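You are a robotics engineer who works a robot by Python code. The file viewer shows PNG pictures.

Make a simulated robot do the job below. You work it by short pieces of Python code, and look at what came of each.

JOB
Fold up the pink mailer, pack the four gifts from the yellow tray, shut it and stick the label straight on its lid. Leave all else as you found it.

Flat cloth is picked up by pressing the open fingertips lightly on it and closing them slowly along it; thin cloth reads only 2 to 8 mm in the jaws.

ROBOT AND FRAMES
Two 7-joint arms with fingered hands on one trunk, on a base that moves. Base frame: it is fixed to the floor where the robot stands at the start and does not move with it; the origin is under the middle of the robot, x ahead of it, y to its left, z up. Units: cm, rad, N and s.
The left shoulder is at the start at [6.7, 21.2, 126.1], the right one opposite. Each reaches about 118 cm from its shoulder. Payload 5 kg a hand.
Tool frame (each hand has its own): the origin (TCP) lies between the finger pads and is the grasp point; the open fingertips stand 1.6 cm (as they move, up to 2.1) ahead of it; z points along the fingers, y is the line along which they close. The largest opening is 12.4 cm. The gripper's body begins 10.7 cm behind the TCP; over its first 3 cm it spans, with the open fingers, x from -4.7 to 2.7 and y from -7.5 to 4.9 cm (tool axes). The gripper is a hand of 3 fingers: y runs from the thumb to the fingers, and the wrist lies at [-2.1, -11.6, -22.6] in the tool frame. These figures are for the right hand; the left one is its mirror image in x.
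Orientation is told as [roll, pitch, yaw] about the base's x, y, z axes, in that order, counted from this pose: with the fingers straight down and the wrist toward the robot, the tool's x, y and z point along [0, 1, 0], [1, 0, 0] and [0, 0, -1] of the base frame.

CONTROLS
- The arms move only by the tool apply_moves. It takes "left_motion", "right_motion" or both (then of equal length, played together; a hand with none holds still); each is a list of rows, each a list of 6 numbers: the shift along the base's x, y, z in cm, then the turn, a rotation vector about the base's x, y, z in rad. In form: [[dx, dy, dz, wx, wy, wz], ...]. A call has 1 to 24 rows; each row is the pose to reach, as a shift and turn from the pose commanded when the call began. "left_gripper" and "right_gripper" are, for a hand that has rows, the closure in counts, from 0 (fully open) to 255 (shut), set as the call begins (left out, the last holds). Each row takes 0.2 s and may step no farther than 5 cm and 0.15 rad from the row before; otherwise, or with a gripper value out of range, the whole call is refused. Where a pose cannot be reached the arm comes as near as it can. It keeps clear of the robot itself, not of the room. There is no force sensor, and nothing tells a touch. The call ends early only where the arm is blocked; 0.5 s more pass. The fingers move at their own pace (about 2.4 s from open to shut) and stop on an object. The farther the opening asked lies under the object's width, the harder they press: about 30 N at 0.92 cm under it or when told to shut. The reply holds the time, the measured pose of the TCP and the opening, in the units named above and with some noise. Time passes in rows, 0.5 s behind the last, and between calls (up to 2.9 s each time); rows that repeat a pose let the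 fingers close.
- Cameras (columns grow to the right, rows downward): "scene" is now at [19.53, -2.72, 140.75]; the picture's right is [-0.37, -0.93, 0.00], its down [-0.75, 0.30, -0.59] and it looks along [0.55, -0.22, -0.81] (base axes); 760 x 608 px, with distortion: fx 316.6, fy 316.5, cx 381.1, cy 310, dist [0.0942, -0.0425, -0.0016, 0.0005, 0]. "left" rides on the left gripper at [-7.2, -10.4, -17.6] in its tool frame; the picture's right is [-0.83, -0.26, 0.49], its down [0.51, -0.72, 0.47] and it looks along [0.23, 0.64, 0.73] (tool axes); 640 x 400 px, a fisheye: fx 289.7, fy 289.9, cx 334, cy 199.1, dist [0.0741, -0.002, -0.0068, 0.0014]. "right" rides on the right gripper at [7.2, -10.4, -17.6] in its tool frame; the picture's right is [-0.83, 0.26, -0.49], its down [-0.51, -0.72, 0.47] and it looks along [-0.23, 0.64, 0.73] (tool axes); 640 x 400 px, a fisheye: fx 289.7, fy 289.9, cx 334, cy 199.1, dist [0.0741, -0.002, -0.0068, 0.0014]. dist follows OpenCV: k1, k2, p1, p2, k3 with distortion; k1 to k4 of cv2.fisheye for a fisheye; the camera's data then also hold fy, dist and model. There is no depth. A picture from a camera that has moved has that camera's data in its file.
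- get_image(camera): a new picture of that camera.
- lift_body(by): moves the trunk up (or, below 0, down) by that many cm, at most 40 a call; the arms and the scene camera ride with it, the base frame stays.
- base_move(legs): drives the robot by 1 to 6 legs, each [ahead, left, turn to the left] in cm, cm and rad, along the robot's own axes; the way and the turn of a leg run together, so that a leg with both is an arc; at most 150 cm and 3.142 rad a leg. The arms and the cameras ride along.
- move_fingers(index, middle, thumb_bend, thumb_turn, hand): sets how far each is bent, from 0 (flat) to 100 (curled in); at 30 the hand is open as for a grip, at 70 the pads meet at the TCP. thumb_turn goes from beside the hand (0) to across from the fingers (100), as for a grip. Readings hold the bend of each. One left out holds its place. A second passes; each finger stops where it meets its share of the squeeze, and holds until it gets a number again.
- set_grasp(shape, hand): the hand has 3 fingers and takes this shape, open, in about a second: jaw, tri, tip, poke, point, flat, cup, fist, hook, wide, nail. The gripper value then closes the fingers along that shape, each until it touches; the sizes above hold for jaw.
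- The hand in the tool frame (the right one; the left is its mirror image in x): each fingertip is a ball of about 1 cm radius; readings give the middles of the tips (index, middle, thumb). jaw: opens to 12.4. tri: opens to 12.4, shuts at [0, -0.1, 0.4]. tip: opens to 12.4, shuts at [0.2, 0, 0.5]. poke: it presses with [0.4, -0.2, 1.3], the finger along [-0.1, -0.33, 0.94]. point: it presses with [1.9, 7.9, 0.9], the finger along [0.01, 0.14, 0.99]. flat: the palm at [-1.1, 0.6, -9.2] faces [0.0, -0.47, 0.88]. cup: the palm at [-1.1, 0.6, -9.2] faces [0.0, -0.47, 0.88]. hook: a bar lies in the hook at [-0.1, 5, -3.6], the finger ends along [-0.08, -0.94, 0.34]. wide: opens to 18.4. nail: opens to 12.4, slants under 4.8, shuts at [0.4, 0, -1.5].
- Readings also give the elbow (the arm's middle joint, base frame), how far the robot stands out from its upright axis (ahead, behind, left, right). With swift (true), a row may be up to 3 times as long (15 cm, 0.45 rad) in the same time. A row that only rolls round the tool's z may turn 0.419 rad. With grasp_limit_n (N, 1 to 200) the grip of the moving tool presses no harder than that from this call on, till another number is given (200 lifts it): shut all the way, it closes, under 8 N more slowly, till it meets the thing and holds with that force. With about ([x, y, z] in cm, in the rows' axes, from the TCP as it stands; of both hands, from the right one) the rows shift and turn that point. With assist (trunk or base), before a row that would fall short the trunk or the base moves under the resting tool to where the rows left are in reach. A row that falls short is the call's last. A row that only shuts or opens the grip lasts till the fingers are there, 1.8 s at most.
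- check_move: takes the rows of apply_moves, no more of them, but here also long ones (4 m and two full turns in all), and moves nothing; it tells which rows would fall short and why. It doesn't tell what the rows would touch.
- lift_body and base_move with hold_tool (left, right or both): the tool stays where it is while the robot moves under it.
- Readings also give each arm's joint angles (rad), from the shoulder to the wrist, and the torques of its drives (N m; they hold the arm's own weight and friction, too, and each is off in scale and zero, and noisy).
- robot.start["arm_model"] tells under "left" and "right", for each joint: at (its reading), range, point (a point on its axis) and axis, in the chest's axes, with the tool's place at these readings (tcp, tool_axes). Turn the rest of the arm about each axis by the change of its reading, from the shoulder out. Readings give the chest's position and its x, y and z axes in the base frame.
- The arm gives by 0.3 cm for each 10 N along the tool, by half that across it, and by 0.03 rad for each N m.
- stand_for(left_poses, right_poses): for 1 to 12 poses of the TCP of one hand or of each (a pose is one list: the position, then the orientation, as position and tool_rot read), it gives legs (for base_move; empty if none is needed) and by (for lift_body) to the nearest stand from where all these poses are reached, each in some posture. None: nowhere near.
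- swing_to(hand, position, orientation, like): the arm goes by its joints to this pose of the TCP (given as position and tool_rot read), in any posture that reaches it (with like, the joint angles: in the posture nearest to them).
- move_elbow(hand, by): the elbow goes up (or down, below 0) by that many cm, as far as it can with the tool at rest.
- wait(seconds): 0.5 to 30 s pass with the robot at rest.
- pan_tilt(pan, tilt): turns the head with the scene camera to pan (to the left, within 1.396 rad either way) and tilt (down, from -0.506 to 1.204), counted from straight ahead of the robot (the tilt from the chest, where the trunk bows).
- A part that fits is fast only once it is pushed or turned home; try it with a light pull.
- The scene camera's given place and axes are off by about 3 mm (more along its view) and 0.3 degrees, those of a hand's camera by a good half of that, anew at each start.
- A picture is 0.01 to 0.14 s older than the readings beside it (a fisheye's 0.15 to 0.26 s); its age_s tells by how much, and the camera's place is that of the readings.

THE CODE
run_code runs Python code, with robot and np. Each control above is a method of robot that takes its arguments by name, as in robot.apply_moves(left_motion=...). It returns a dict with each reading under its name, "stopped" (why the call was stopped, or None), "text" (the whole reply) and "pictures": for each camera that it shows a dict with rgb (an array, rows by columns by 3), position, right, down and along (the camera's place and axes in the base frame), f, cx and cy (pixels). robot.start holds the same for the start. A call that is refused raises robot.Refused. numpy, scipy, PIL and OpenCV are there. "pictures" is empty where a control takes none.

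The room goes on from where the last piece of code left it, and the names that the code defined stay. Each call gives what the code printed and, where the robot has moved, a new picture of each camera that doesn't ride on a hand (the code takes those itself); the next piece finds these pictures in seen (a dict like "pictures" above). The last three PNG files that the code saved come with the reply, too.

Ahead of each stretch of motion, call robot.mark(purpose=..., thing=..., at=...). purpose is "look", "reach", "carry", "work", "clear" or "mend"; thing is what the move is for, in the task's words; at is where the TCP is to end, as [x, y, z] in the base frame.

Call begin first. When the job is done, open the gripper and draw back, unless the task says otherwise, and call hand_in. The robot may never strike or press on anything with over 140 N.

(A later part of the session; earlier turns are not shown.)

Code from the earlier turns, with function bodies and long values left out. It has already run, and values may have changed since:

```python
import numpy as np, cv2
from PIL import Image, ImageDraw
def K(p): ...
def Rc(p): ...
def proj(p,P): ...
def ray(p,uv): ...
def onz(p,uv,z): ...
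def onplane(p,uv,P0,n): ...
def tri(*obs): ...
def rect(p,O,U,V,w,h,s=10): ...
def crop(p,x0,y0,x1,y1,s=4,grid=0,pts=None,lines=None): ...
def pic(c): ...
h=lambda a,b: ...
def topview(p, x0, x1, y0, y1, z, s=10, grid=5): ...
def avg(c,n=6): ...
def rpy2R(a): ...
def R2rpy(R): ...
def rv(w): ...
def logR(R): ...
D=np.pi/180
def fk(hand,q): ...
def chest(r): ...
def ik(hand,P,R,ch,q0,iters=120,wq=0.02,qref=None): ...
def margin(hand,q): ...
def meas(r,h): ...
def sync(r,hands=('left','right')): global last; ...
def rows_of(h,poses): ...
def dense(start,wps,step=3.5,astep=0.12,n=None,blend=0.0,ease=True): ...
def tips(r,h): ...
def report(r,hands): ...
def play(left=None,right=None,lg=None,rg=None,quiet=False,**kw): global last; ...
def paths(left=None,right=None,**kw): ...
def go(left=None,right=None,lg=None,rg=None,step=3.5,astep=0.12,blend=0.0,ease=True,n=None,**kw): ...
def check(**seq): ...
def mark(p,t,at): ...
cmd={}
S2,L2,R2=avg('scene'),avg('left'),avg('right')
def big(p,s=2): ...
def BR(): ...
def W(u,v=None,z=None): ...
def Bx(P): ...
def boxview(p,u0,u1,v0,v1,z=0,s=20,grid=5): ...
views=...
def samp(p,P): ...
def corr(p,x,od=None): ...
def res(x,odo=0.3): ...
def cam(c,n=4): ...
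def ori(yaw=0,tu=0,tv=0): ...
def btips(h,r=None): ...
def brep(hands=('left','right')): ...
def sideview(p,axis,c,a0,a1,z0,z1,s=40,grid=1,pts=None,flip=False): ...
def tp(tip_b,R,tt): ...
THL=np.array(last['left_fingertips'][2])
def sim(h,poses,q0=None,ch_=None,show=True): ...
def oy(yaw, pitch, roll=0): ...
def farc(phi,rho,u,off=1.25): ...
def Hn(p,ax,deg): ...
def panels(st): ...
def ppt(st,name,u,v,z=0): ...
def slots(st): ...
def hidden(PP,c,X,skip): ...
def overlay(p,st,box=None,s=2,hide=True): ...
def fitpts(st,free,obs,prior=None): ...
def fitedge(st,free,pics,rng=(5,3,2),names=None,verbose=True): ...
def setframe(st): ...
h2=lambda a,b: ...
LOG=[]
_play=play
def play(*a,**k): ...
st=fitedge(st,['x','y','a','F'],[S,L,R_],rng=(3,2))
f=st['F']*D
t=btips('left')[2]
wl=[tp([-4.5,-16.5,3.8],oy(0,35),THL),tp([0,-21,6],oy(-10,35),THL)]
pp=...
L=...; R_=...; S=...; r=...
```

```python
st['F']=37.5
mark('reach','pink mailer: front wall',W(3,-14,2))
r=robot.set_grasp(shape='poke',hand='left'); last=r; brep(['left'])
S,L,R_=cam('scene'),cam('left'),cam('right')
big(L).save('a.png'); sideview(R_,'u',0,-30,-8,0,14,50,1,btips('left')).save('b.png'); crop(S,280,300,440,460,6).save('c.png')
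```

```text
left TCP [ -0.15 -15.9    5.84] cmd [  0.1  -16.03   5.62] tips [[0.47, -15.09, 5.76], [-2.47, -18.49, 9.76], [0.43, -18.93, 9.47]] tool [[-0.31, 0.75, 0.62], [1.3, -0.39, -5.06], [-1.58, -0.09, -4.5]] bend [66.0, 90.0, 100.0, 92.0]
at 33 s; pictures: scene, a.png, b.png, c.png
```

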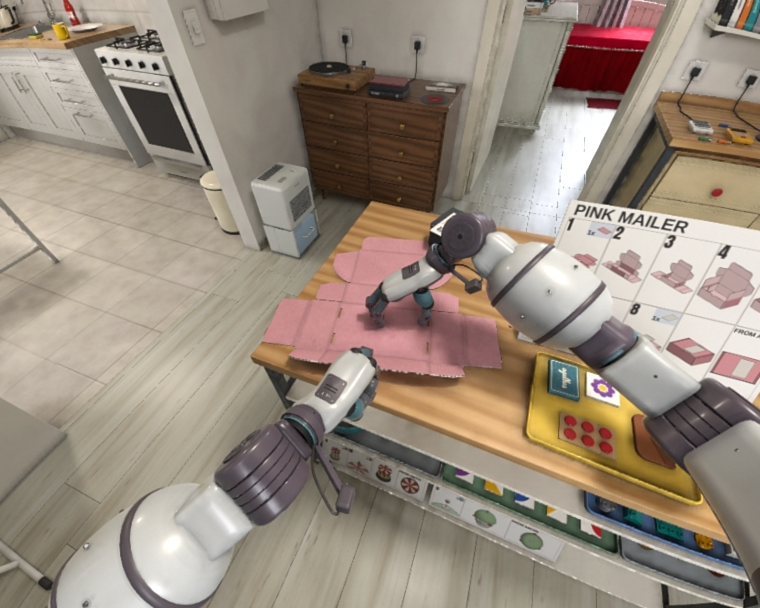

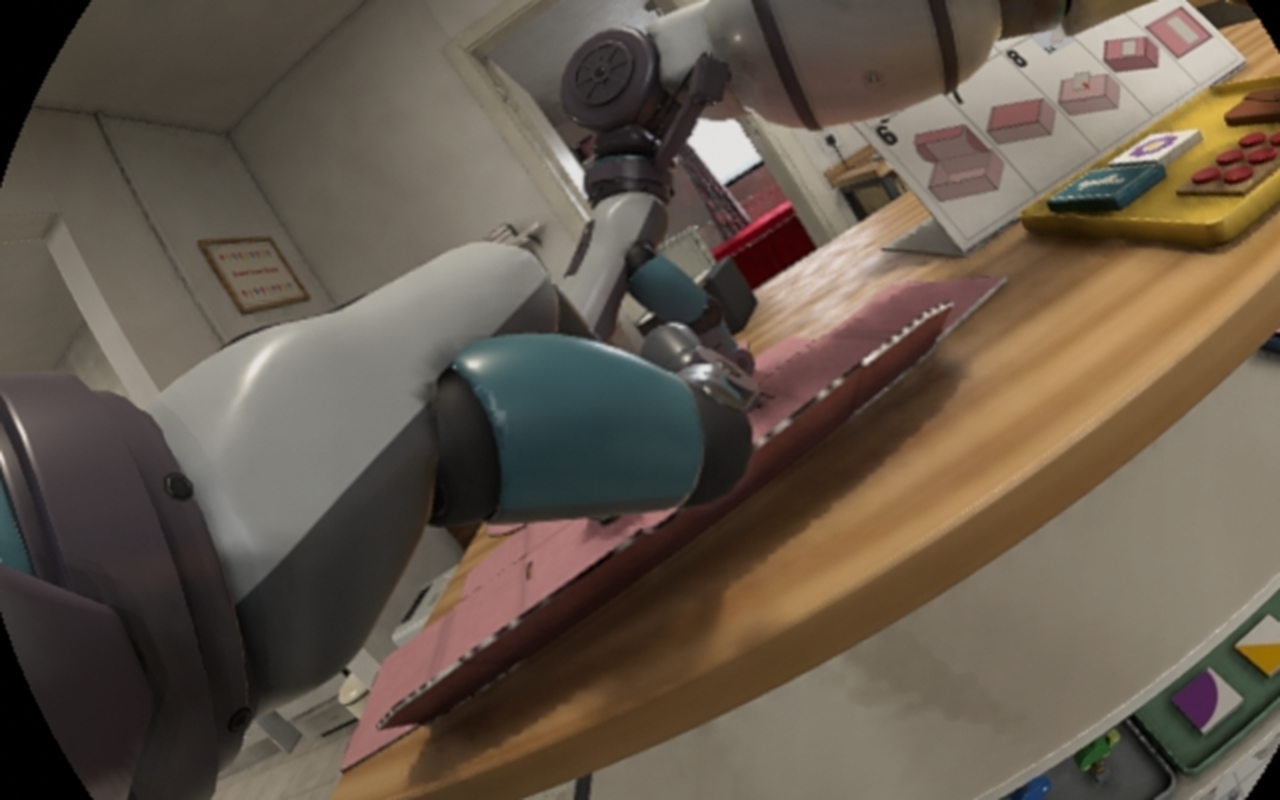

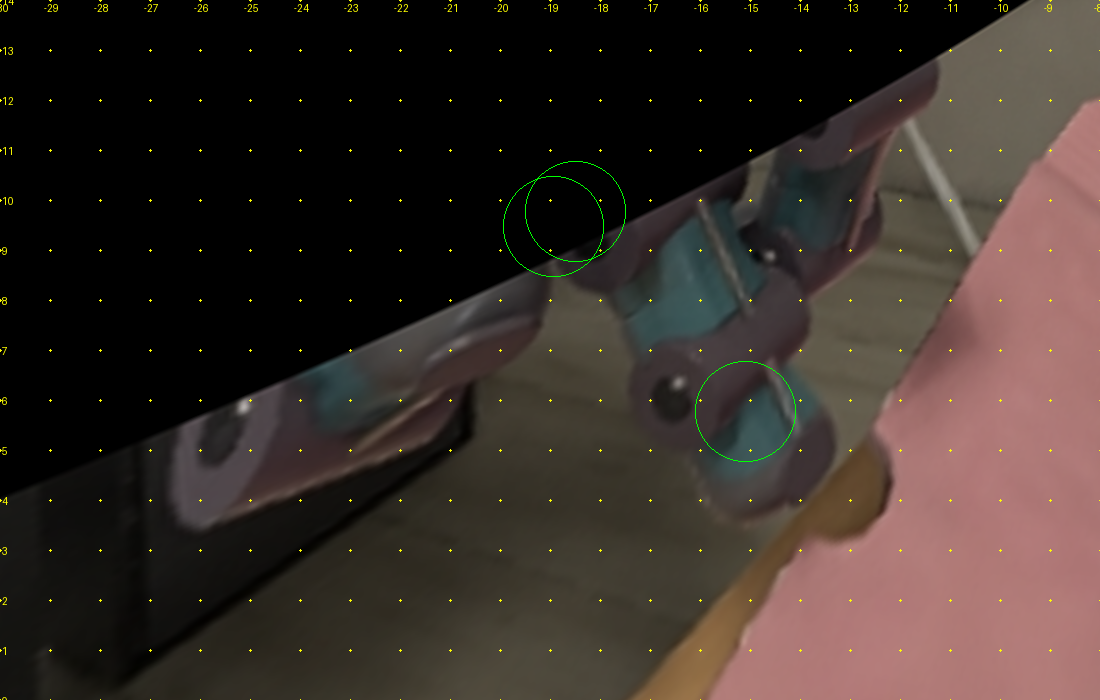

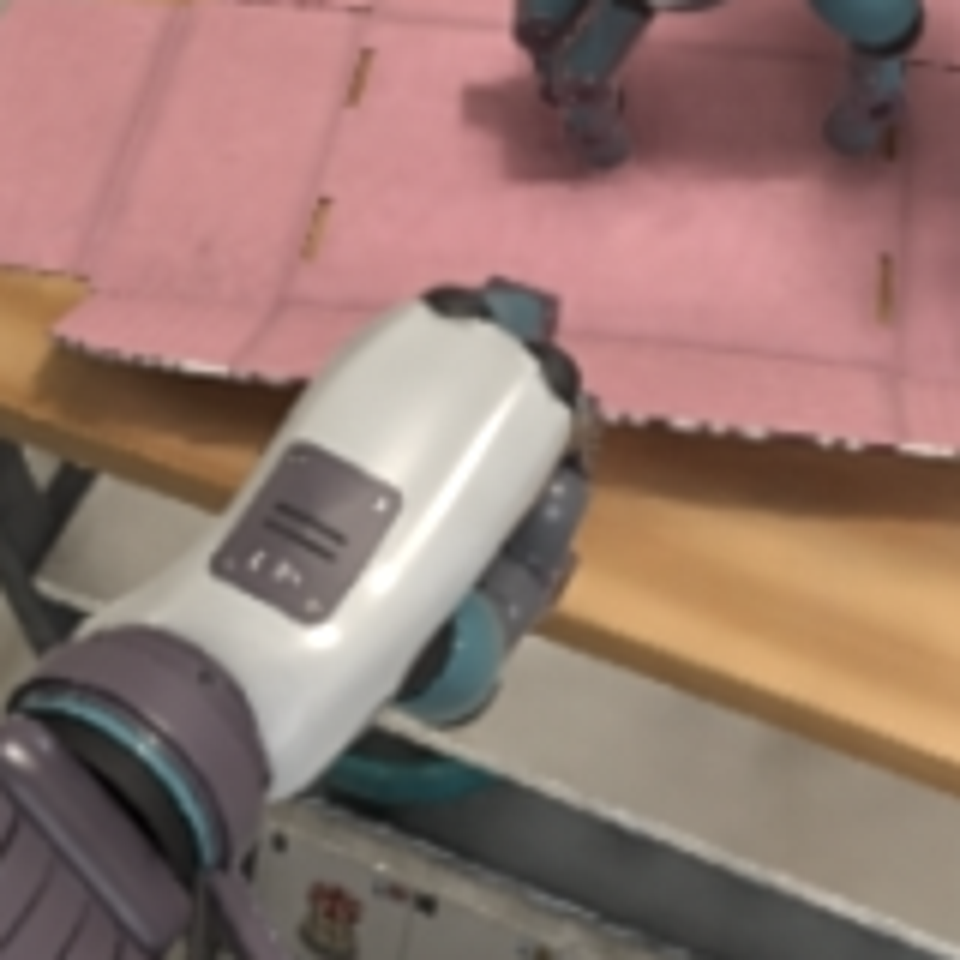

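```python
PKL=np.array(last['left_fingertips'][0])
p1=dense(cmd['left'],[tp([2.3,-15.2,3.6],oy(-20,39),PKL),tp([3,-13.6,3.0],oy(-20,41),PKL)],step=1.5,ease=False)
arc=[tp(farc(phi,5.9,3,1.3),oy(-20,np.interp(phi,[50,90],[42,46])),PKL) for phi in np.linspace(52,137,11)]
r=check(left=p1+arc)
if not any('short' in k for k in r):
    mark('work','pink mailer: front wall',arc[-1][0])
    r=play(left=p1+arc); brep(); print(last['left_joint torques'],last['right_joint torques'])
    S,L,R_=cam('scene'),cam('left'),cam('right')
    st=fitedge(st,['x','y','a'],[S,R_],rng=(5,3,2),names=['base','B','lid','tuck','dL','oL','iL','oR','iR','eBL','eBR'])
    for F0 in (115,125,135):
        s_=dict(st); s_['F']=F0; s_=fitedge(s_,['F'],[S,L,R_],rng=(5,3,2),names=['F','eFL','eFR'])
    overlay(L,s_).save('b.png'); overlay(R_,s_).save('c.png')
```

```text
every row is in reach
left fingertips at the last pose, as now bent (base frame): [[65.6, -19.7, 86.7], [63.5, -24.5, 89.8], [66.4, -24.1, 89.5]]
left P [ 65.23 -20.86  86.56] rpy [  0.1 -46.1  84.1] err [-0.03 -0.12  0.07] [ 0.1  0.1 -0. ] w 0.0 elb [ 42. -84.  83.] marg 0.3
left TCP [ 2.32 -4.91  4.64] cmd [ 2.38 -4.8   4.57] tips [[2.79, -4.65, 4.47], [-0.33, -8.45, 8.23], [1.71, -8.83, 7.85]] tool [[-0.35, 0.16, 0.41], [1.29, -0.36, -5.54], [-0.76, -0.39, -5.03]] bend [70.0, 93.0, 100.0, 100.0]
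right TCP [4.25 2.25 1.99] cmd [4.41 2.05 1.22] tips [[-0.19, 0.83, 1.52], [-0.81, 3.29, 1.62], [9.17, 2.89, 1.67]] tool [[0.86, 4.58, 0.48], [-1.66, 4.89, 0.38], [-0.03, -4.96, 0.31]] bend [46.0, 45.0, 46.0, 100.0]
[19.22, 8.98, 9.26, 10.05, -0.58, 0.85, -0.05] [37.76, 5.94, 7.78, 4.09, -0.08, 0.04, -0.22]
x=61.73(0.02) y=-16.66(0.02) a=14.03(0.06) | n 552 med 0.27
F=116.61(0.86) | n 147 med 0.5
F=135.82(0.27) | n 223 med 0.5
F=135.91(0.27) | n 222 med 0.5
at 36 s; pictures: scene, b.png, c.png
```

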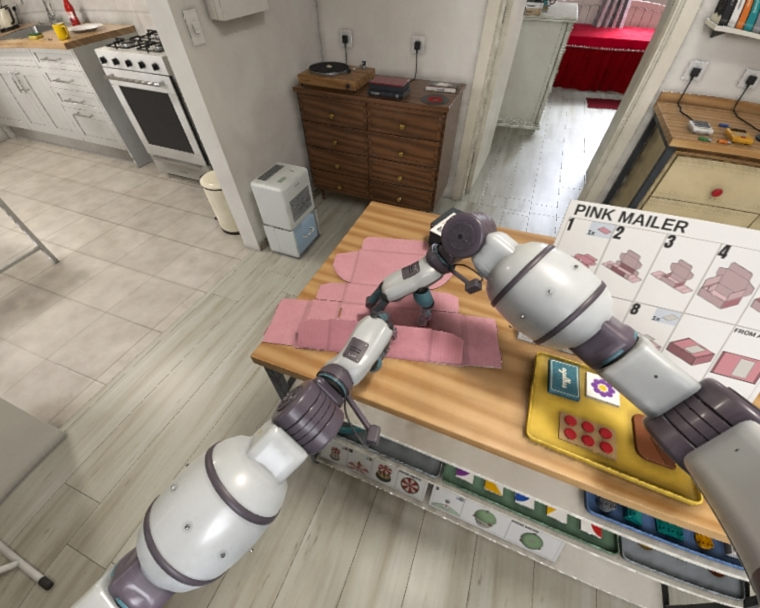

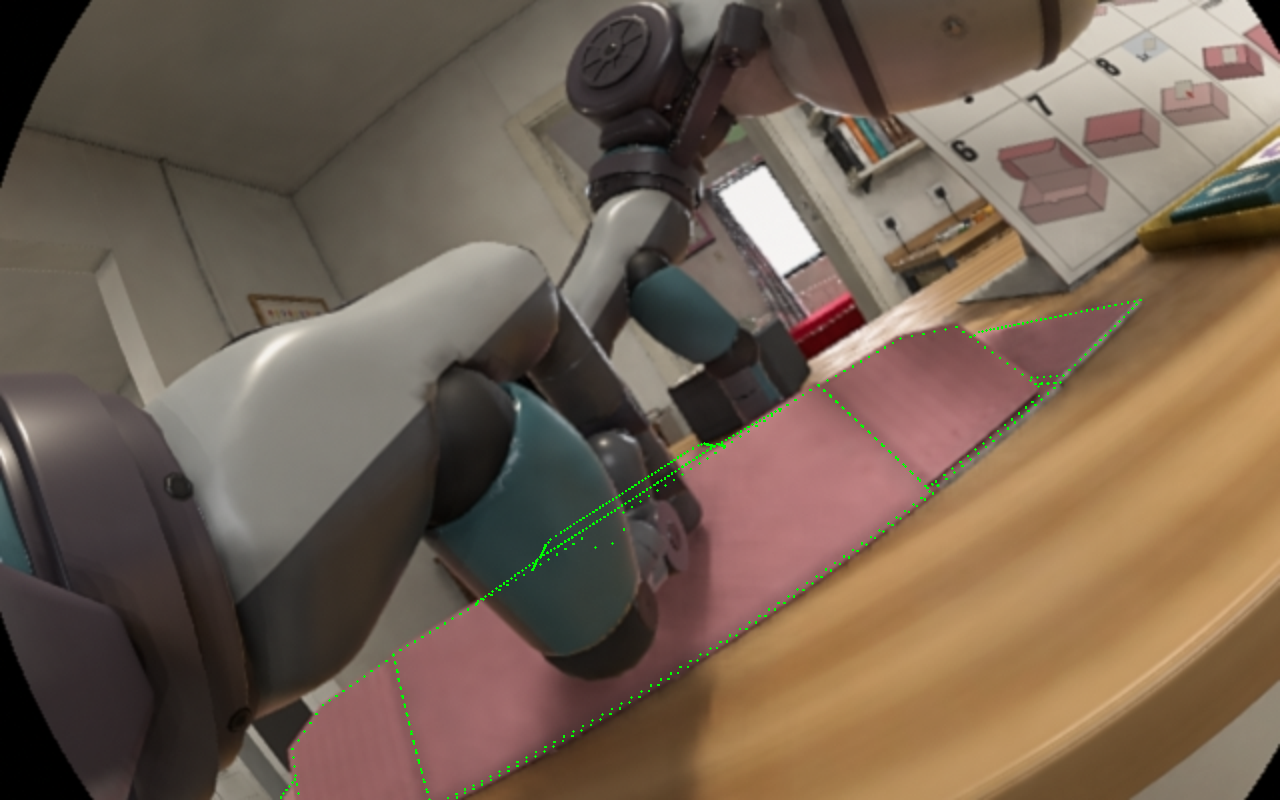

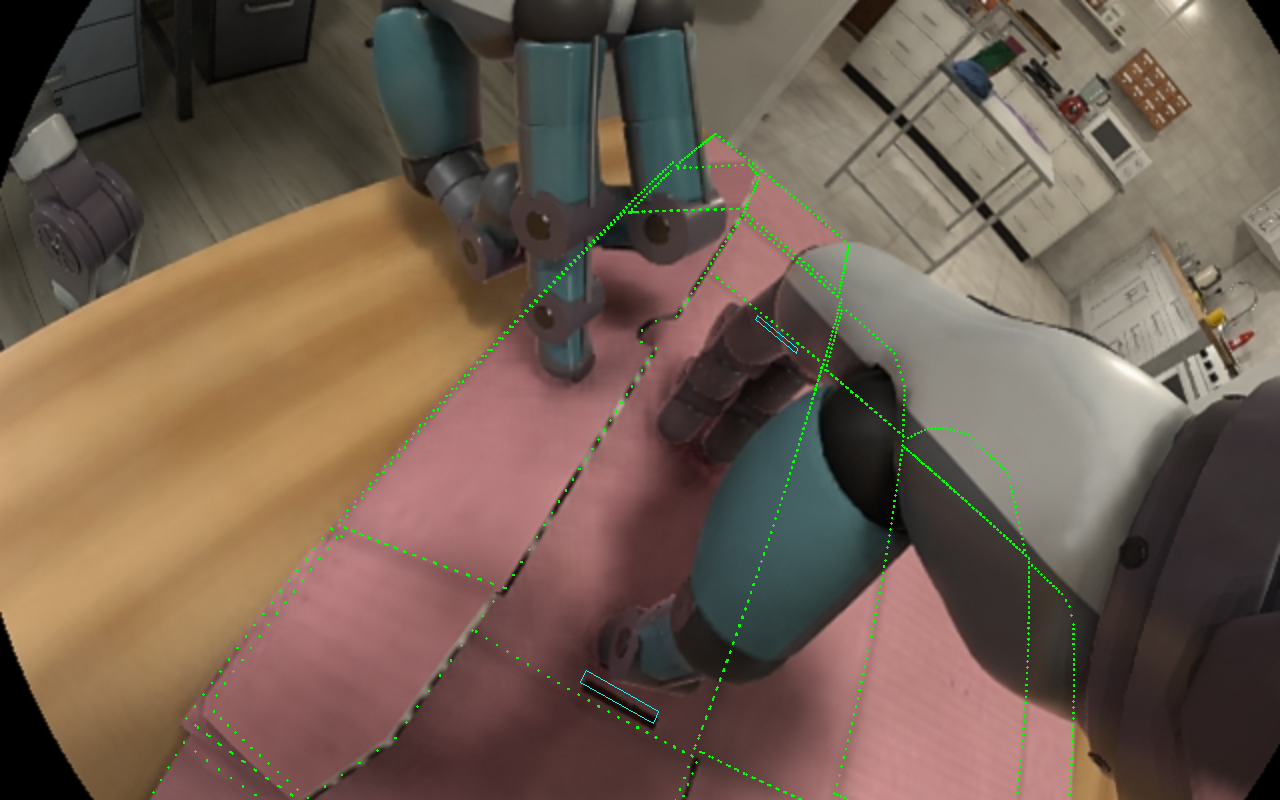

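```python
PKL=np.array(last['left_fingertips'][0])
wl=[tp(farc(115,6.2,2.5,1.4),oy(-20,44),PKL),tp(farc(92,6.6,1.5,1.5),oy(-22,42),PKL),tp([-1,-12.5,7.5],oy(-28,38),PKL)]
pp=paths(left=wl,step=2,blend=1)
r=check(**pp)
if not any('short' in k for k in r):
    mark('clear','pink mailer: front wall',wl[-1][0])
    r=play(**pp); brep(['left']); print(last['left_joint torques'])
    S,L,R_=cam('scene'),cam('left'),cam('right')
    for F0 in (65,75,85,95):
        s_=dict(st); s_['F']=F0; s_=fitedge(s_,['F'],[S,L,R_],rng=(5,3,2),names=['F','eFL','eFR'])
    overlay(L,s_).save('b.png'); overlay(R_,s_).save('c.png')
```

```text
every row is in reach
left fingertips at the last pose, as now bent (base frame): [[63.9, -29.0, 89.5], [61.2, -32.6, 93.9], [63.4, -32.8, 93.4]]
left P [ 63.49 -29.23  89.59] rpy [  0.2 -37.9  75.7] err [ 0.06  0.09 -0.05] [-0.1  0.2 -0.3] w 0.0 elb [ 31. -87.  91.] marg 0.09
left TCP [ -1.41 -12.6    7.67] cmd [ -1.49 -12.67   7.72] tips [[-0.87, -12.5, 7.44], [-4.28, -15.24, 11.83], [-2.34, -15.96, 11.4]] tool [[-0.43, 0.13, 0.39], [1.29, -0.36, -5.54], [-0.76, -0.39, -5.03]] bend [71.0, 93.0, 100.0, 100.0]
[18.31, 20.6, 11.4, 9.69, -0.09, 1.24, 0.1]
F=68.33(0.19) | n 243 med 0.47
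F=68.38(0.18) | n 243 med 0.41
F=83.66(0.77) | n 134 med 0.36
F=100.38(0.15) | n 177 med 0.62
at 38 s; pictures: scene, b.png, c.png
```

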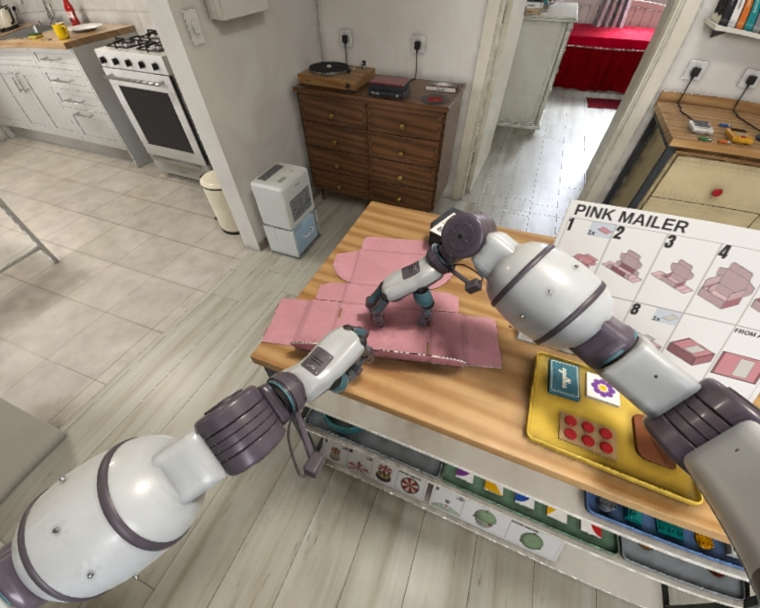

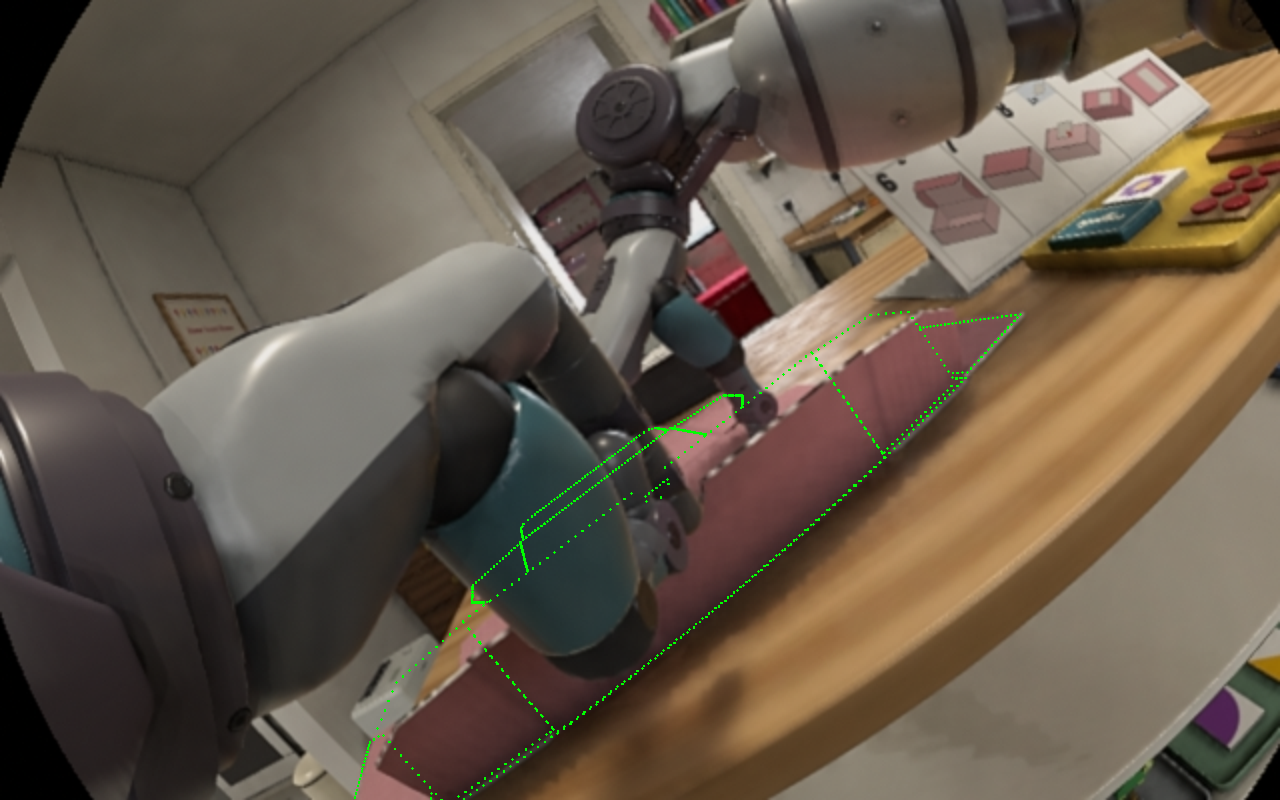

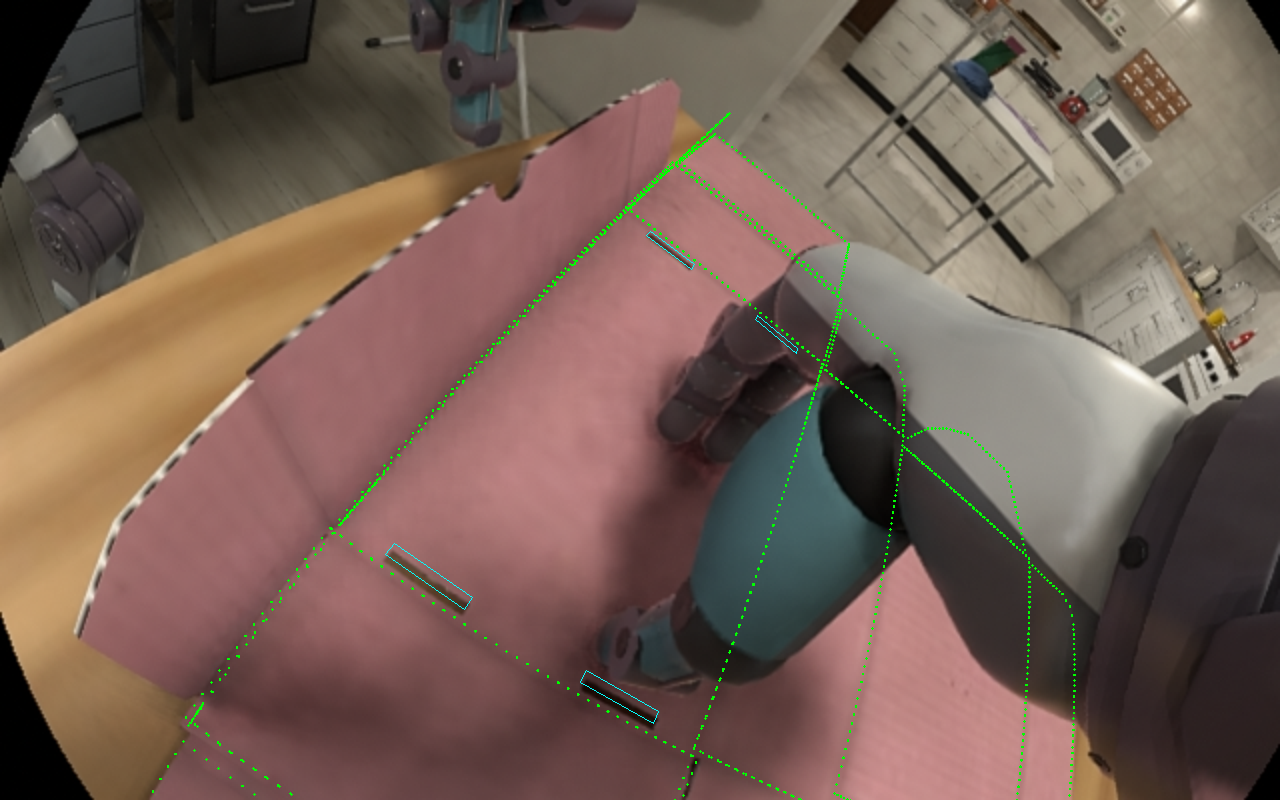

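```python
open('lib5.py','w').write('''
def two(A,B,l1,l2,bend):
    d=B-A; L=min(np.linalg.norm(d),l1+l2-1e-3); e=d/np.linalg.norm(d)
    a=(l1*l1-l2*l2+L*L)/(2*L); h=np.sqrt(max(l1*l1-a*a,0)); n=np.cross(e,[bend,0,0]); n/=np.linalg.norm(n)
    return A+a*e+h*n
def hand_local(h,ft):
    m=np.array([1 if h=='right' else -1,1,1]); ft=np.array(ft,float)*m; S=[]
    def seg(n,A,B,r0,r1,k):
        for t in np.linspace(0,1,k): S.append((n,np.array(A)*(1-t)+np.array(B)*t,r0*(1-t)+r1*t))
    for n,M,T in (('index',np.array([1.3,3.4,-9.2]),ft[0]),('middle',np.array([-1.7,4.0,-10.0]),ft[1])):
        L=np.linalg.norm(T-M); l1=5.4 if n=='index' else 5.9; l2=np.interp(L,[5.5,10.5],[4.0,4.9])+(0.25 if n=='middle' else 0)
        P=two(M,T,l1,l2,1); Dp=two(P,T,3.0+(0.25 if n=='middle' else 0),1.95,1)
        seg(n,M,P,1.3,1.15,5); seg(n,P,Dp,1.15,1.0,3); seg(n,Dp,T,1.0,1.0,3)
    B=np.array([0,-2.6,-11.6]); T=ft[2]; L=np.linalg.norm(T-B); l2=np.interp(L,[7,13],[4.3,6.1])
    P=two(B,T,6.6,l2,-1); I=two(P,T,3.6,2.6,-1)
    seg('thumb',B,P,2.1,1.7,5); seg('thumb',P,I,1.4,1.25,3); seg('thumb',I,T,1.25,1.1,3)
    for x in (-2.2,0.7): seg('palm',[x,2.8,-10.3],[x-.3,-5.3,-16],2.1,2.5,6)
    S.append(('flange',np.array([-2.1,-8,-17.8]),3.8)); S.append(('wrist',np.array([-2.1,-11.6,-22.6]),5.8))
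    seg('cam',[0,-8.8,-18.5],[7.2,-10.9,-18.3],.7,.7,5); seg('cam',[7.3,-10.7,-18],[7.7,-11.9,-19.3],1.9,1.9,2)
    return np.array([s[0] for s in S]),np.array([s[1]*m for s in S]),np.array([s[2] for s in S])
def hand_world(h,pose,ft=None,elbow=None):
    n,X,r=hand_local(h,last[h+'_fingertips'] if ft is None else ft); X=pose[0]+X@pose[1].T
    if elbow is not None:
        w=X[n=='wrist'][0]; e=np.asarray(elbow,float); t=np.array([.18,.3,.42,.55,.7,.85,1])
        X=np.vstack([X,w+t[:,None]*(e-w)]); r=np.r_[r,[4.5,6.5,7.5,6.5,4.5,5,6]]; n=np.r_[n,['arm']*7]
    return n,X,r
def hh(A,B):
    d=np.linalg.norm(A[1][:,None]-B[1][None],axis=2)-A[2][:,None]-B[2][None]; i,j=np.unravel_index(d.argmin(),d.shape)
    return round(float(d[i,j]),1),str(A[0][i]),str(B[0][j])
def hp(A,st,skip=(),top=3):
    out=[]
    for k,(T,_,poly) in panels(st).items():
        if k in skip: continue
        Xl=(A[1]-T[:3,3])@T[:3,:3]; cnt=poly.astype(np.float32).reshape(-1,1,2)
        dd=np.array([max(0,-cv2.pointPolygonTest(cnt,(float(x[0]),float(x[1])),True)) for x in Xl])
        d=np.hypot(dd,Xl[:,2]+.1)-.1-A[2]
        for nm in set(A[0]): out.append((round(float(d[A[0]==nm].min()),1),str(nm),k))
    return sorted(out)[:top]
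def htab(A,z=81.72):
    X=A[1]; dx=np.maximum(37.2-X[:,0],0); dy=np.maximum(np.abs(X[:,1]-1)-35.2,0); dz=X[:,2]-z
    d=np.where(dz>0,np.sqrt(dx**2+dy**2+dz**2),np.where(dx+dy>0,np.hypot(dx,dy),dz))-A[2]; i=d.argmin()
    return round(float(d[i]),1),str(A[0][i])
def hboard(A):
    X=A[1]; o=[]
    V=np.array([0,14.95,26.07]); V/=np.linalg.norm(V); q=X-[92,-7.9,82]
    Q=np.clip(q[:,0],0,44)[:,None]*[1,0,0]+np.clip(q@V,0,30.1)[:,None]*V
    d=np.linalg.norm(q-Q,axis=1)-A[2]; i=d.argmin(); return round(float(d[i]),1),str(A[0][i])
def drawhand(im,p,A,box,s):
    d=ImageDraw.Draw(im)
    for X,r in zip(A[1],A[2]):
        q=(proj(p,X)+.5-box[:2])*s; rr=r/((X-p['position'])@p['along'] if p['model']=='radial' else np.linalg.norm(X-p['position']))*p['f']*s
        if np.abs(q).max()<4000 and 0<rr<600: d.ellipse([q[0]-rr,q[1]-rr,q[0]+rr,q[1]+rr],outline=(255,255,0))
    return im
def now(h): return hand_world(h,meas(last,h),elbow=last[h+'_elbow'])
''')
exec(open('lib5.py').read())
st['F']=68.4; st=fitedge(st,['x','y','a','F'],[S,L,R_],rng=(2,2)); setframe(st)
box=np.array([150,170,620,520]); im=crop(S,*box,3); drawhand(im,S,now('left'),box,3); drawhand(im,S,now('right'),box,3); im.save('a.png')
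box=np.array([0,0,640,400]); im=crop(L,*box,2); A=now('left'); m=np.isin(A[0],['index','thumb']); drawhand(im,L,(A[0][m],A[1][m],A[2][m]),box,2); im.save('b.png')
ims=[crop(views['S2'][0],415,195,500,270,8,10),crop(views['R1'][0],320,20,405,95,8,10),crop(views['S1'][0],145,185,230,260,8,10),crop(views['L2'][0],280,10,365,85,8,10)]
Image.fromarray(np.vstack([np.hstack([np.array(i) for i in ims[:2]]),np.hstack([np.array(i) for i in ims[2:]])])).save('c.png')
```

```text
x=61.77(0.02) y=-16.66(0.01) a=14.11(0.04) F=68.37(0.22) | n 999 med 0.35
at 38 s; pictures: a.png, b.png, c.png
```

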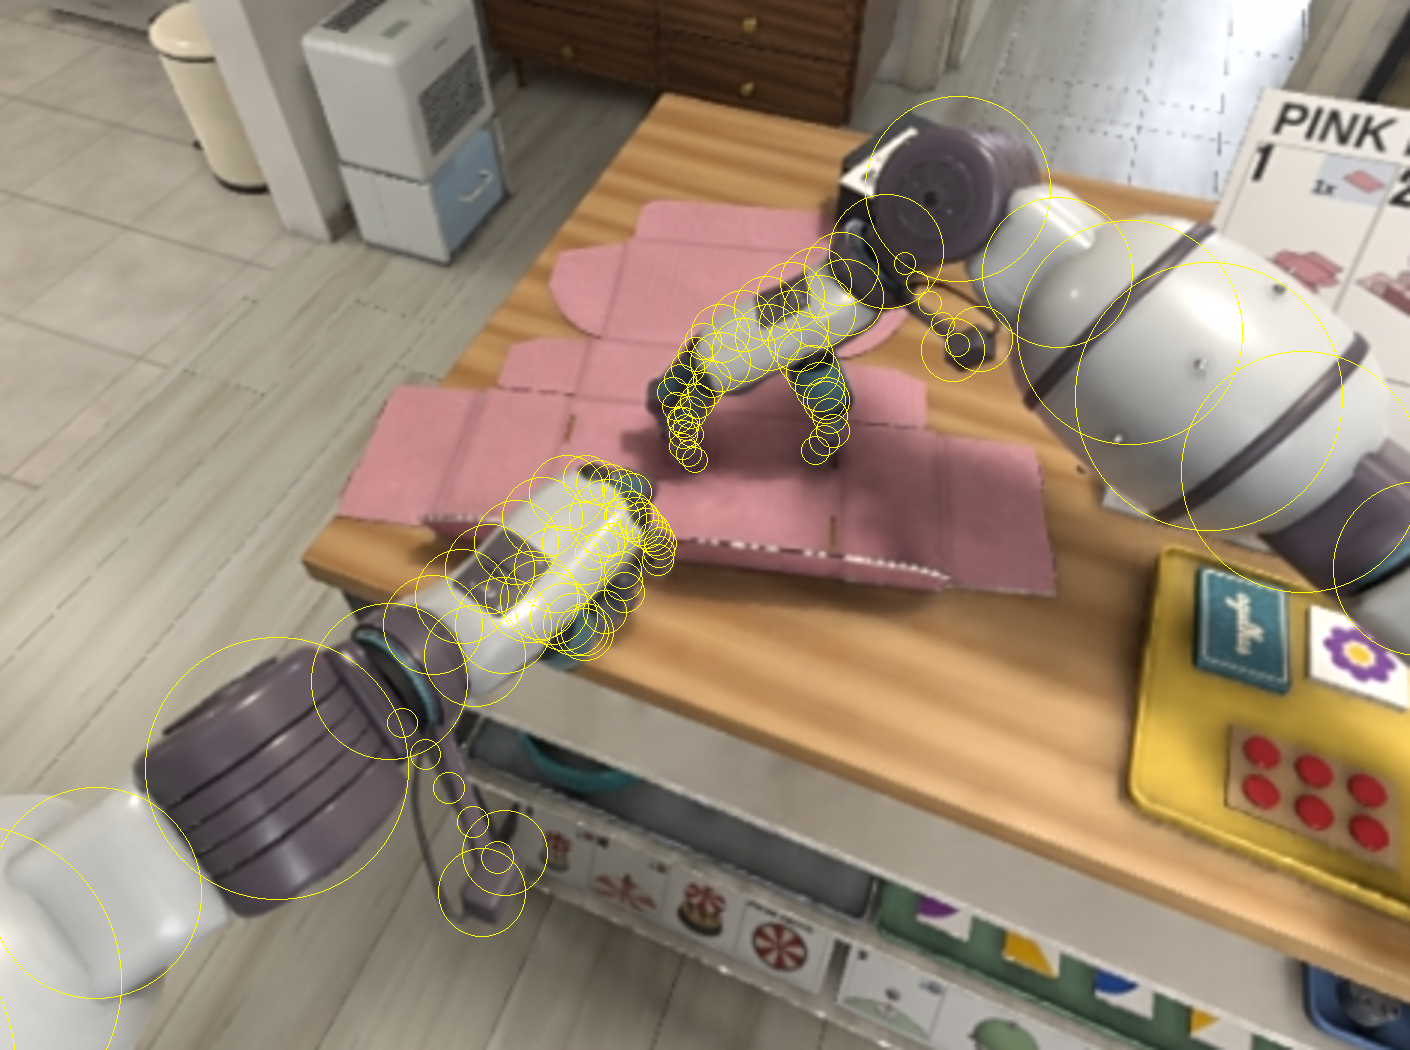

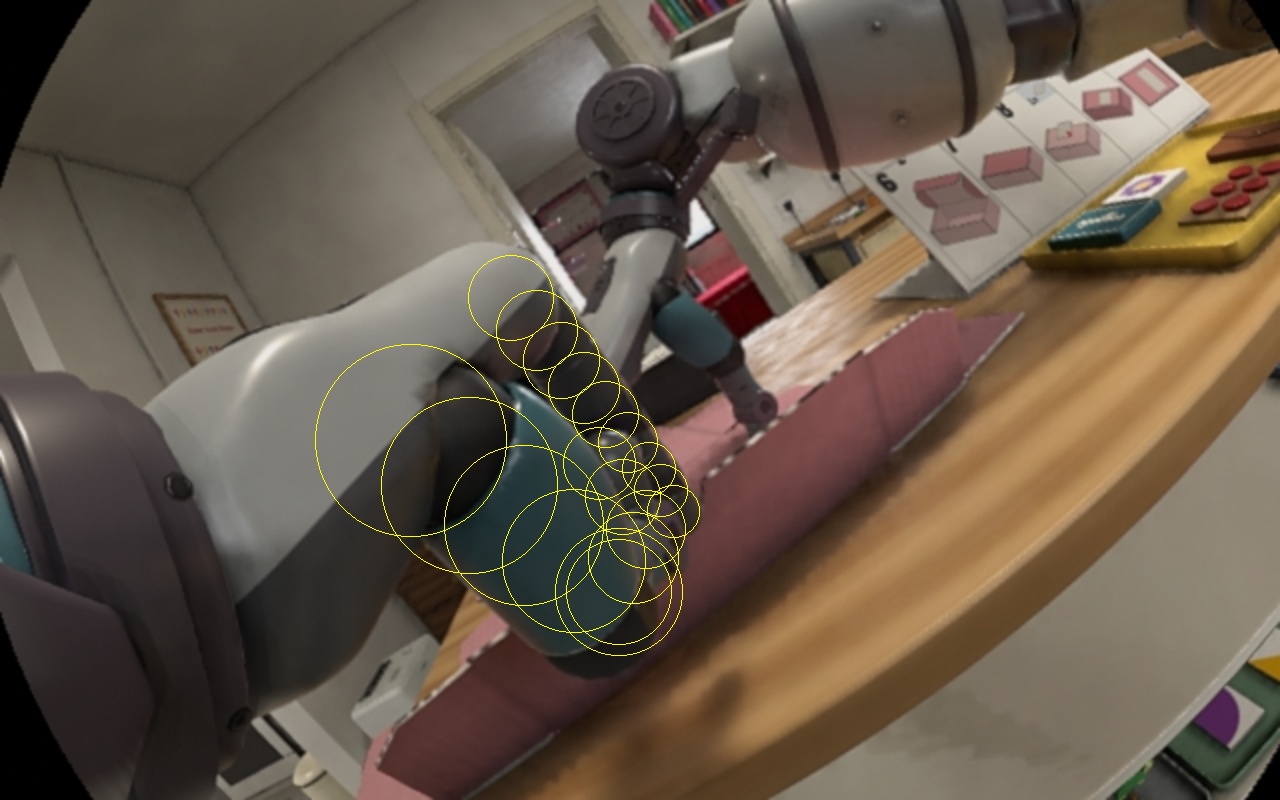

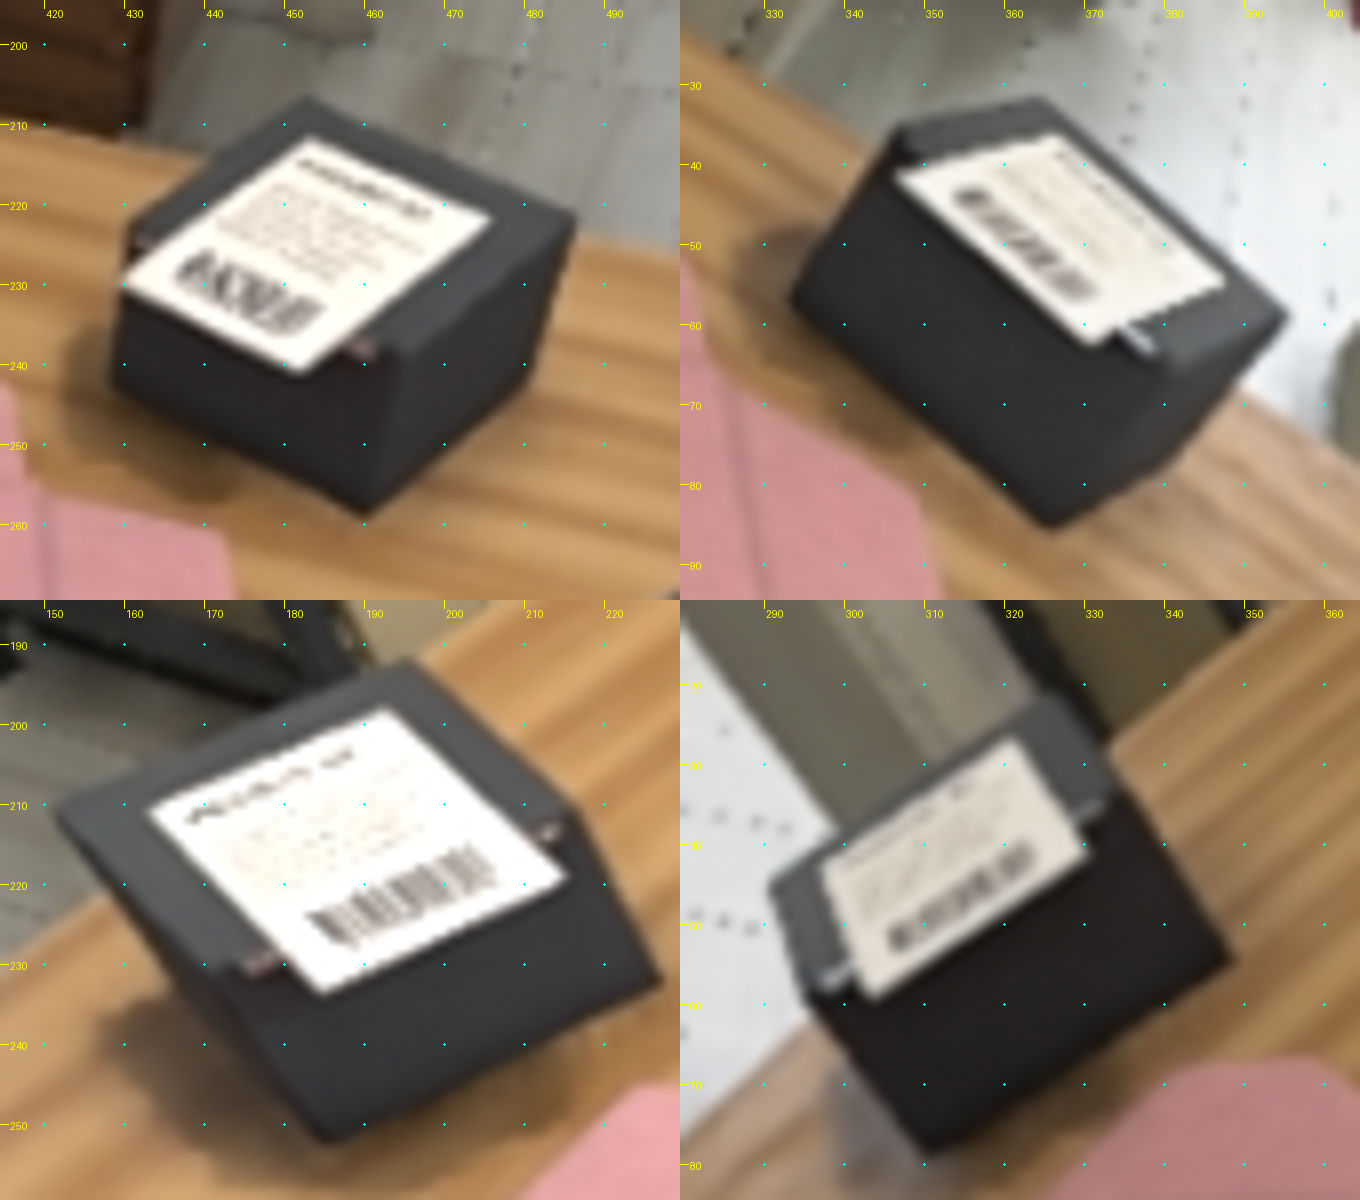

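```python
org={'S2':(415,195,0,0),'R1':(320,20,680,0),'S1':(145,185,0,600),'L2':(280,10,680,600)}
def pk(n,x_,y_): o=org[n]; return (views[n][0],((x_-o[2])/8+o[0]-.5,(y_-o[3])/8+o[1]-.5))
LAB={}
for k,v in {'FL':[('S2',119,283),('R1',893,175),('S1',324,996),('L2',872,1001)],'FR':[('S2',301,375),('R1',1091,347),('S1',569,876),('L2',1092,856)],
 'BL':[('S2',310,136),('R1',1058,135),('S1',147,810),('L2',818,866)],'BR':[('S2',494,218),('R1',1228,283),('S1',384,707),('L2',1012,735)],
 'sFLb':[('S2',108,383),('R1',790,299),('S1',328,1145),('L2',930,1157)],'sFRb':[('S2',368,519),('R1',1052,532),('S1',664,982),('L2',1236,961)],
 'sBLt':[('S2',305,95),('R1',1040,95),('S1',50,812),('L2',765,886)],'sBRt':[('S2',578,213),('R1',1291,314),('S1',407,656),('L2',1048,688)],
 'sFLt':[('S2',128,222),('R1',897,127),('S1',213,970)],'sFRt':[('S2',404,350),('R1',1170,370),('S1',578,805)]}.items():
    X,e=tri(*[pk(*a) for a in v]); LAB[k]=X; print(k,X.round(2),np.round(e,1),Bx(X).round(1))
p1=dense(cmd['left'],[tp([2,-12.2,5.6],oy(-22,40),PKL),tp(farc(70,5.6,4,1.3),oy(-20,42),PKL)],step=1.8,ease=False,blend=.8)
arc=[tp(farc(phi,np.interp(phi,[70,130,180],[5.6,5.6,5.2]),4.5,np.interp(phi,[150,182],[1.3,1.15])),oy(-20,np.interp(phi,[70,120,180],[42,44,30])),PKL) for phi in np.linspace(81,180,11)]
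RH=now('right')
for ps in (p1+arc)[::1]:
    A=hand_world('left',ps); print(Bx(ps[0]).round(1),hh(A,RH),htab(A), htab(tuple(a[A[0]!='index'] for a in A)))
for F in (150,160,170,178):
    s_=dict(st); s_['F']=F; print(F,hp(RH,s_,skip=[k for k in panels(st) if k not in ('F','eFR')]))
```

```text
FL [63.23 15.82 89.08] [0.5 0.9 0.5 0.6] [ 9.3 31.1  7.2]
FR [70.49 12.95 89.13] [0.  0.3 0.2 0.5] [15.7 26.6  7.2]
BL [67.45 26.53 89.37] [0.4 0.3 0.4 0.4] [16.  40.5  7.4]
BR [74.69 23.83 89.33] [0.3 0.5 0.2 0.4] [22.4 36.1  7.4]
sFLb [62.68 19.64 82.  ] [0.1 0.4 0.3 0.5] [ 9.7 35.   0.1]
sFRb [73.55 15.41 81.96] [0.2 0.6 0.3 0.6] [19.2 28.2  0. ]
sBLt [66.47 29.83 88.97] [0.5 0.6 0.8 0.3] [15.9 43.9  7.1]
sBRt [77.37 25.43 89.15] [0.3 0.5 0.2 0.4] [25.4 37.   7.2]
sFLt [62.59 19.31 89.21] [0.3 0.4 0.3] [ 9.6 34.7  7.3]
sFRt [73.33 15.18 89.18] [0.7 0.9 0.6] [19.  28.1  7.3]
[ -0.1 -12.6   6.9] (9.9, 'middle', 'palm') (5.8, 'index') (6.8, 'thumb')
[  1.2 -12.4   6. ] (9.7, 'middle', 'palm') (5.0, 'index') (5.8, 'thumb')
[  2.4 -11.7   5.3] (9.1, 'middle', 'palm') (4.3, 'index') (4.8, 'thumb')
[  3.5 -10.8   4.7] (8.4, 'middle', 'palm') (3.7, 'index') (4.1, 'thumb')
[ 4.  -9.8  5.2] (7.5, 'middle', 'palm') (4.2, 'index') (4.5, 'thumb')
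[ 4.  -8.9  5.5] (6.5, 'middle', 'palm') (4.5, 'index') (4.8, 'thumb')
[ 4.  -7.9  5.6] (5.6, 'middle', 'palm') (4.6, 'index') (4.8, 'thumb')
[ 4.  -6.9  5.6] (4.7, 'middle', 'palm') (4.6, 'index') (4.7, 'thumb')
[ 4.  -6.   5.4] (3.8, 'middle', 'palm') (4.4, 'index') (4.5, 'thumb')
[ 4. -5.  5.] (2.8, 'middle', 'palm') (4.0, 'index') (4.4, 'thumb')
[ 4.  -4.2  4.4] (2.1, 'middle', 'index') (3.4, 'index') (4.1, 'thumb')
[ 4.  -3.6  3.8] (1.5, 'middle', 'index') (2.7, 'index') (3.7, 'thumb')
[ 4.  -3.   2.9] (1.3, 'middle', 'index') (1.9, 'index') (3.2, 'thumb')
[ 4.  -2.7  2.1] (1.0, 'middle', 'index') (1.0, 'index') (2.5, 'thumb')
[ 4.1 -2.4  1.1] (0.9, 'middle', 'index') (0.1, 'index') (1.7, 'thumb')
150 [(0.7, 'index', 'F'), (2.9, 'thumb', 'F'), (3.0, 'thumb', 'eFR')]
160 [(0.3, 'index', 'F'), (2.3, 'thumb', 'F'), (2.7, 'middle', 'F')]
170 [(0.3, 'index', 'F'), (2.0, 'thumb', 'F'), (2.5, 'middle', 'F')]
178 [(0.7, 'index', 'F'), (2.2, 'thumb', 'F'), (2.6, 'middle', 'F')]
at 38 s; pictures: none, as the robot has not moved
```

```python
r=check(left=p1+arc)
if not any('short' in k for k in r):
    mark('work','pink mailer: front wall',arc[-1][0])
    r=play(left=p1+arc); brep(); print(last['left_joint torques'])
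    S,L,R_=cam('scene'),cam('left'),cam('right')
    s_=dict(st); s_['F']=172; s_=fitedge(s_,['F'],[S,L,R_],rng=(5,3,2),names=['F','eFL','eFR'])
    overlay(L,s_).save('b.png'); overlay(R_,s_).save('c.png')
```

```text
every row is in reach
left fingertips at the last pose, as now bent (base frame): [[66.7, -17.7, 82.8], [64.7, -21.0, 87.8], [66.8, -20.9, 87.2]]
left P [ 66.74 -18.9   85.96] rpy [  0.  -31.7  83.4] err [ 0.45 -0.87  2.91] [ 1.7 -0.2 -0.7] w 0.0 elb [ 39. -75.  85.] marg 0.32
left TCP [ 4.28 -3.39  4.04] cmd [ 4.05 -2.43  1.13] tips [[4.78, -3.45, 3.79], [1.93, -5.94, 8.57], [3.96, -6.57, 7.98]] tool [[-0.49, -0.03, 0.28], [1.29, -0.36, -5.54], [-0.83, -0.56, -4.97]] bend [71.0, 93.0, 100.0, 100.0]
right TCP [4.31 1.72 1.97] cmd [4.42 2.04 1.22] tips [[-0.42, 0.48, 1.47], [-0.83, 2.71, 1.66], [9.34, 2.36, 1.72]] tool [[0.66, 4.85, 0.51], [-1.61, 4.98, 0.33], [-0.03, -5.07, 0.23]] bend [44.0, 44.0, 45.0, 100.0]
[4.02, 23.82, 1.76, -13.23, 0.32, -6.75, -1.39]
F=156.38(0.92) | n 119 med 0.75
at 41 s; pictures: scene, b.png, c.png
```

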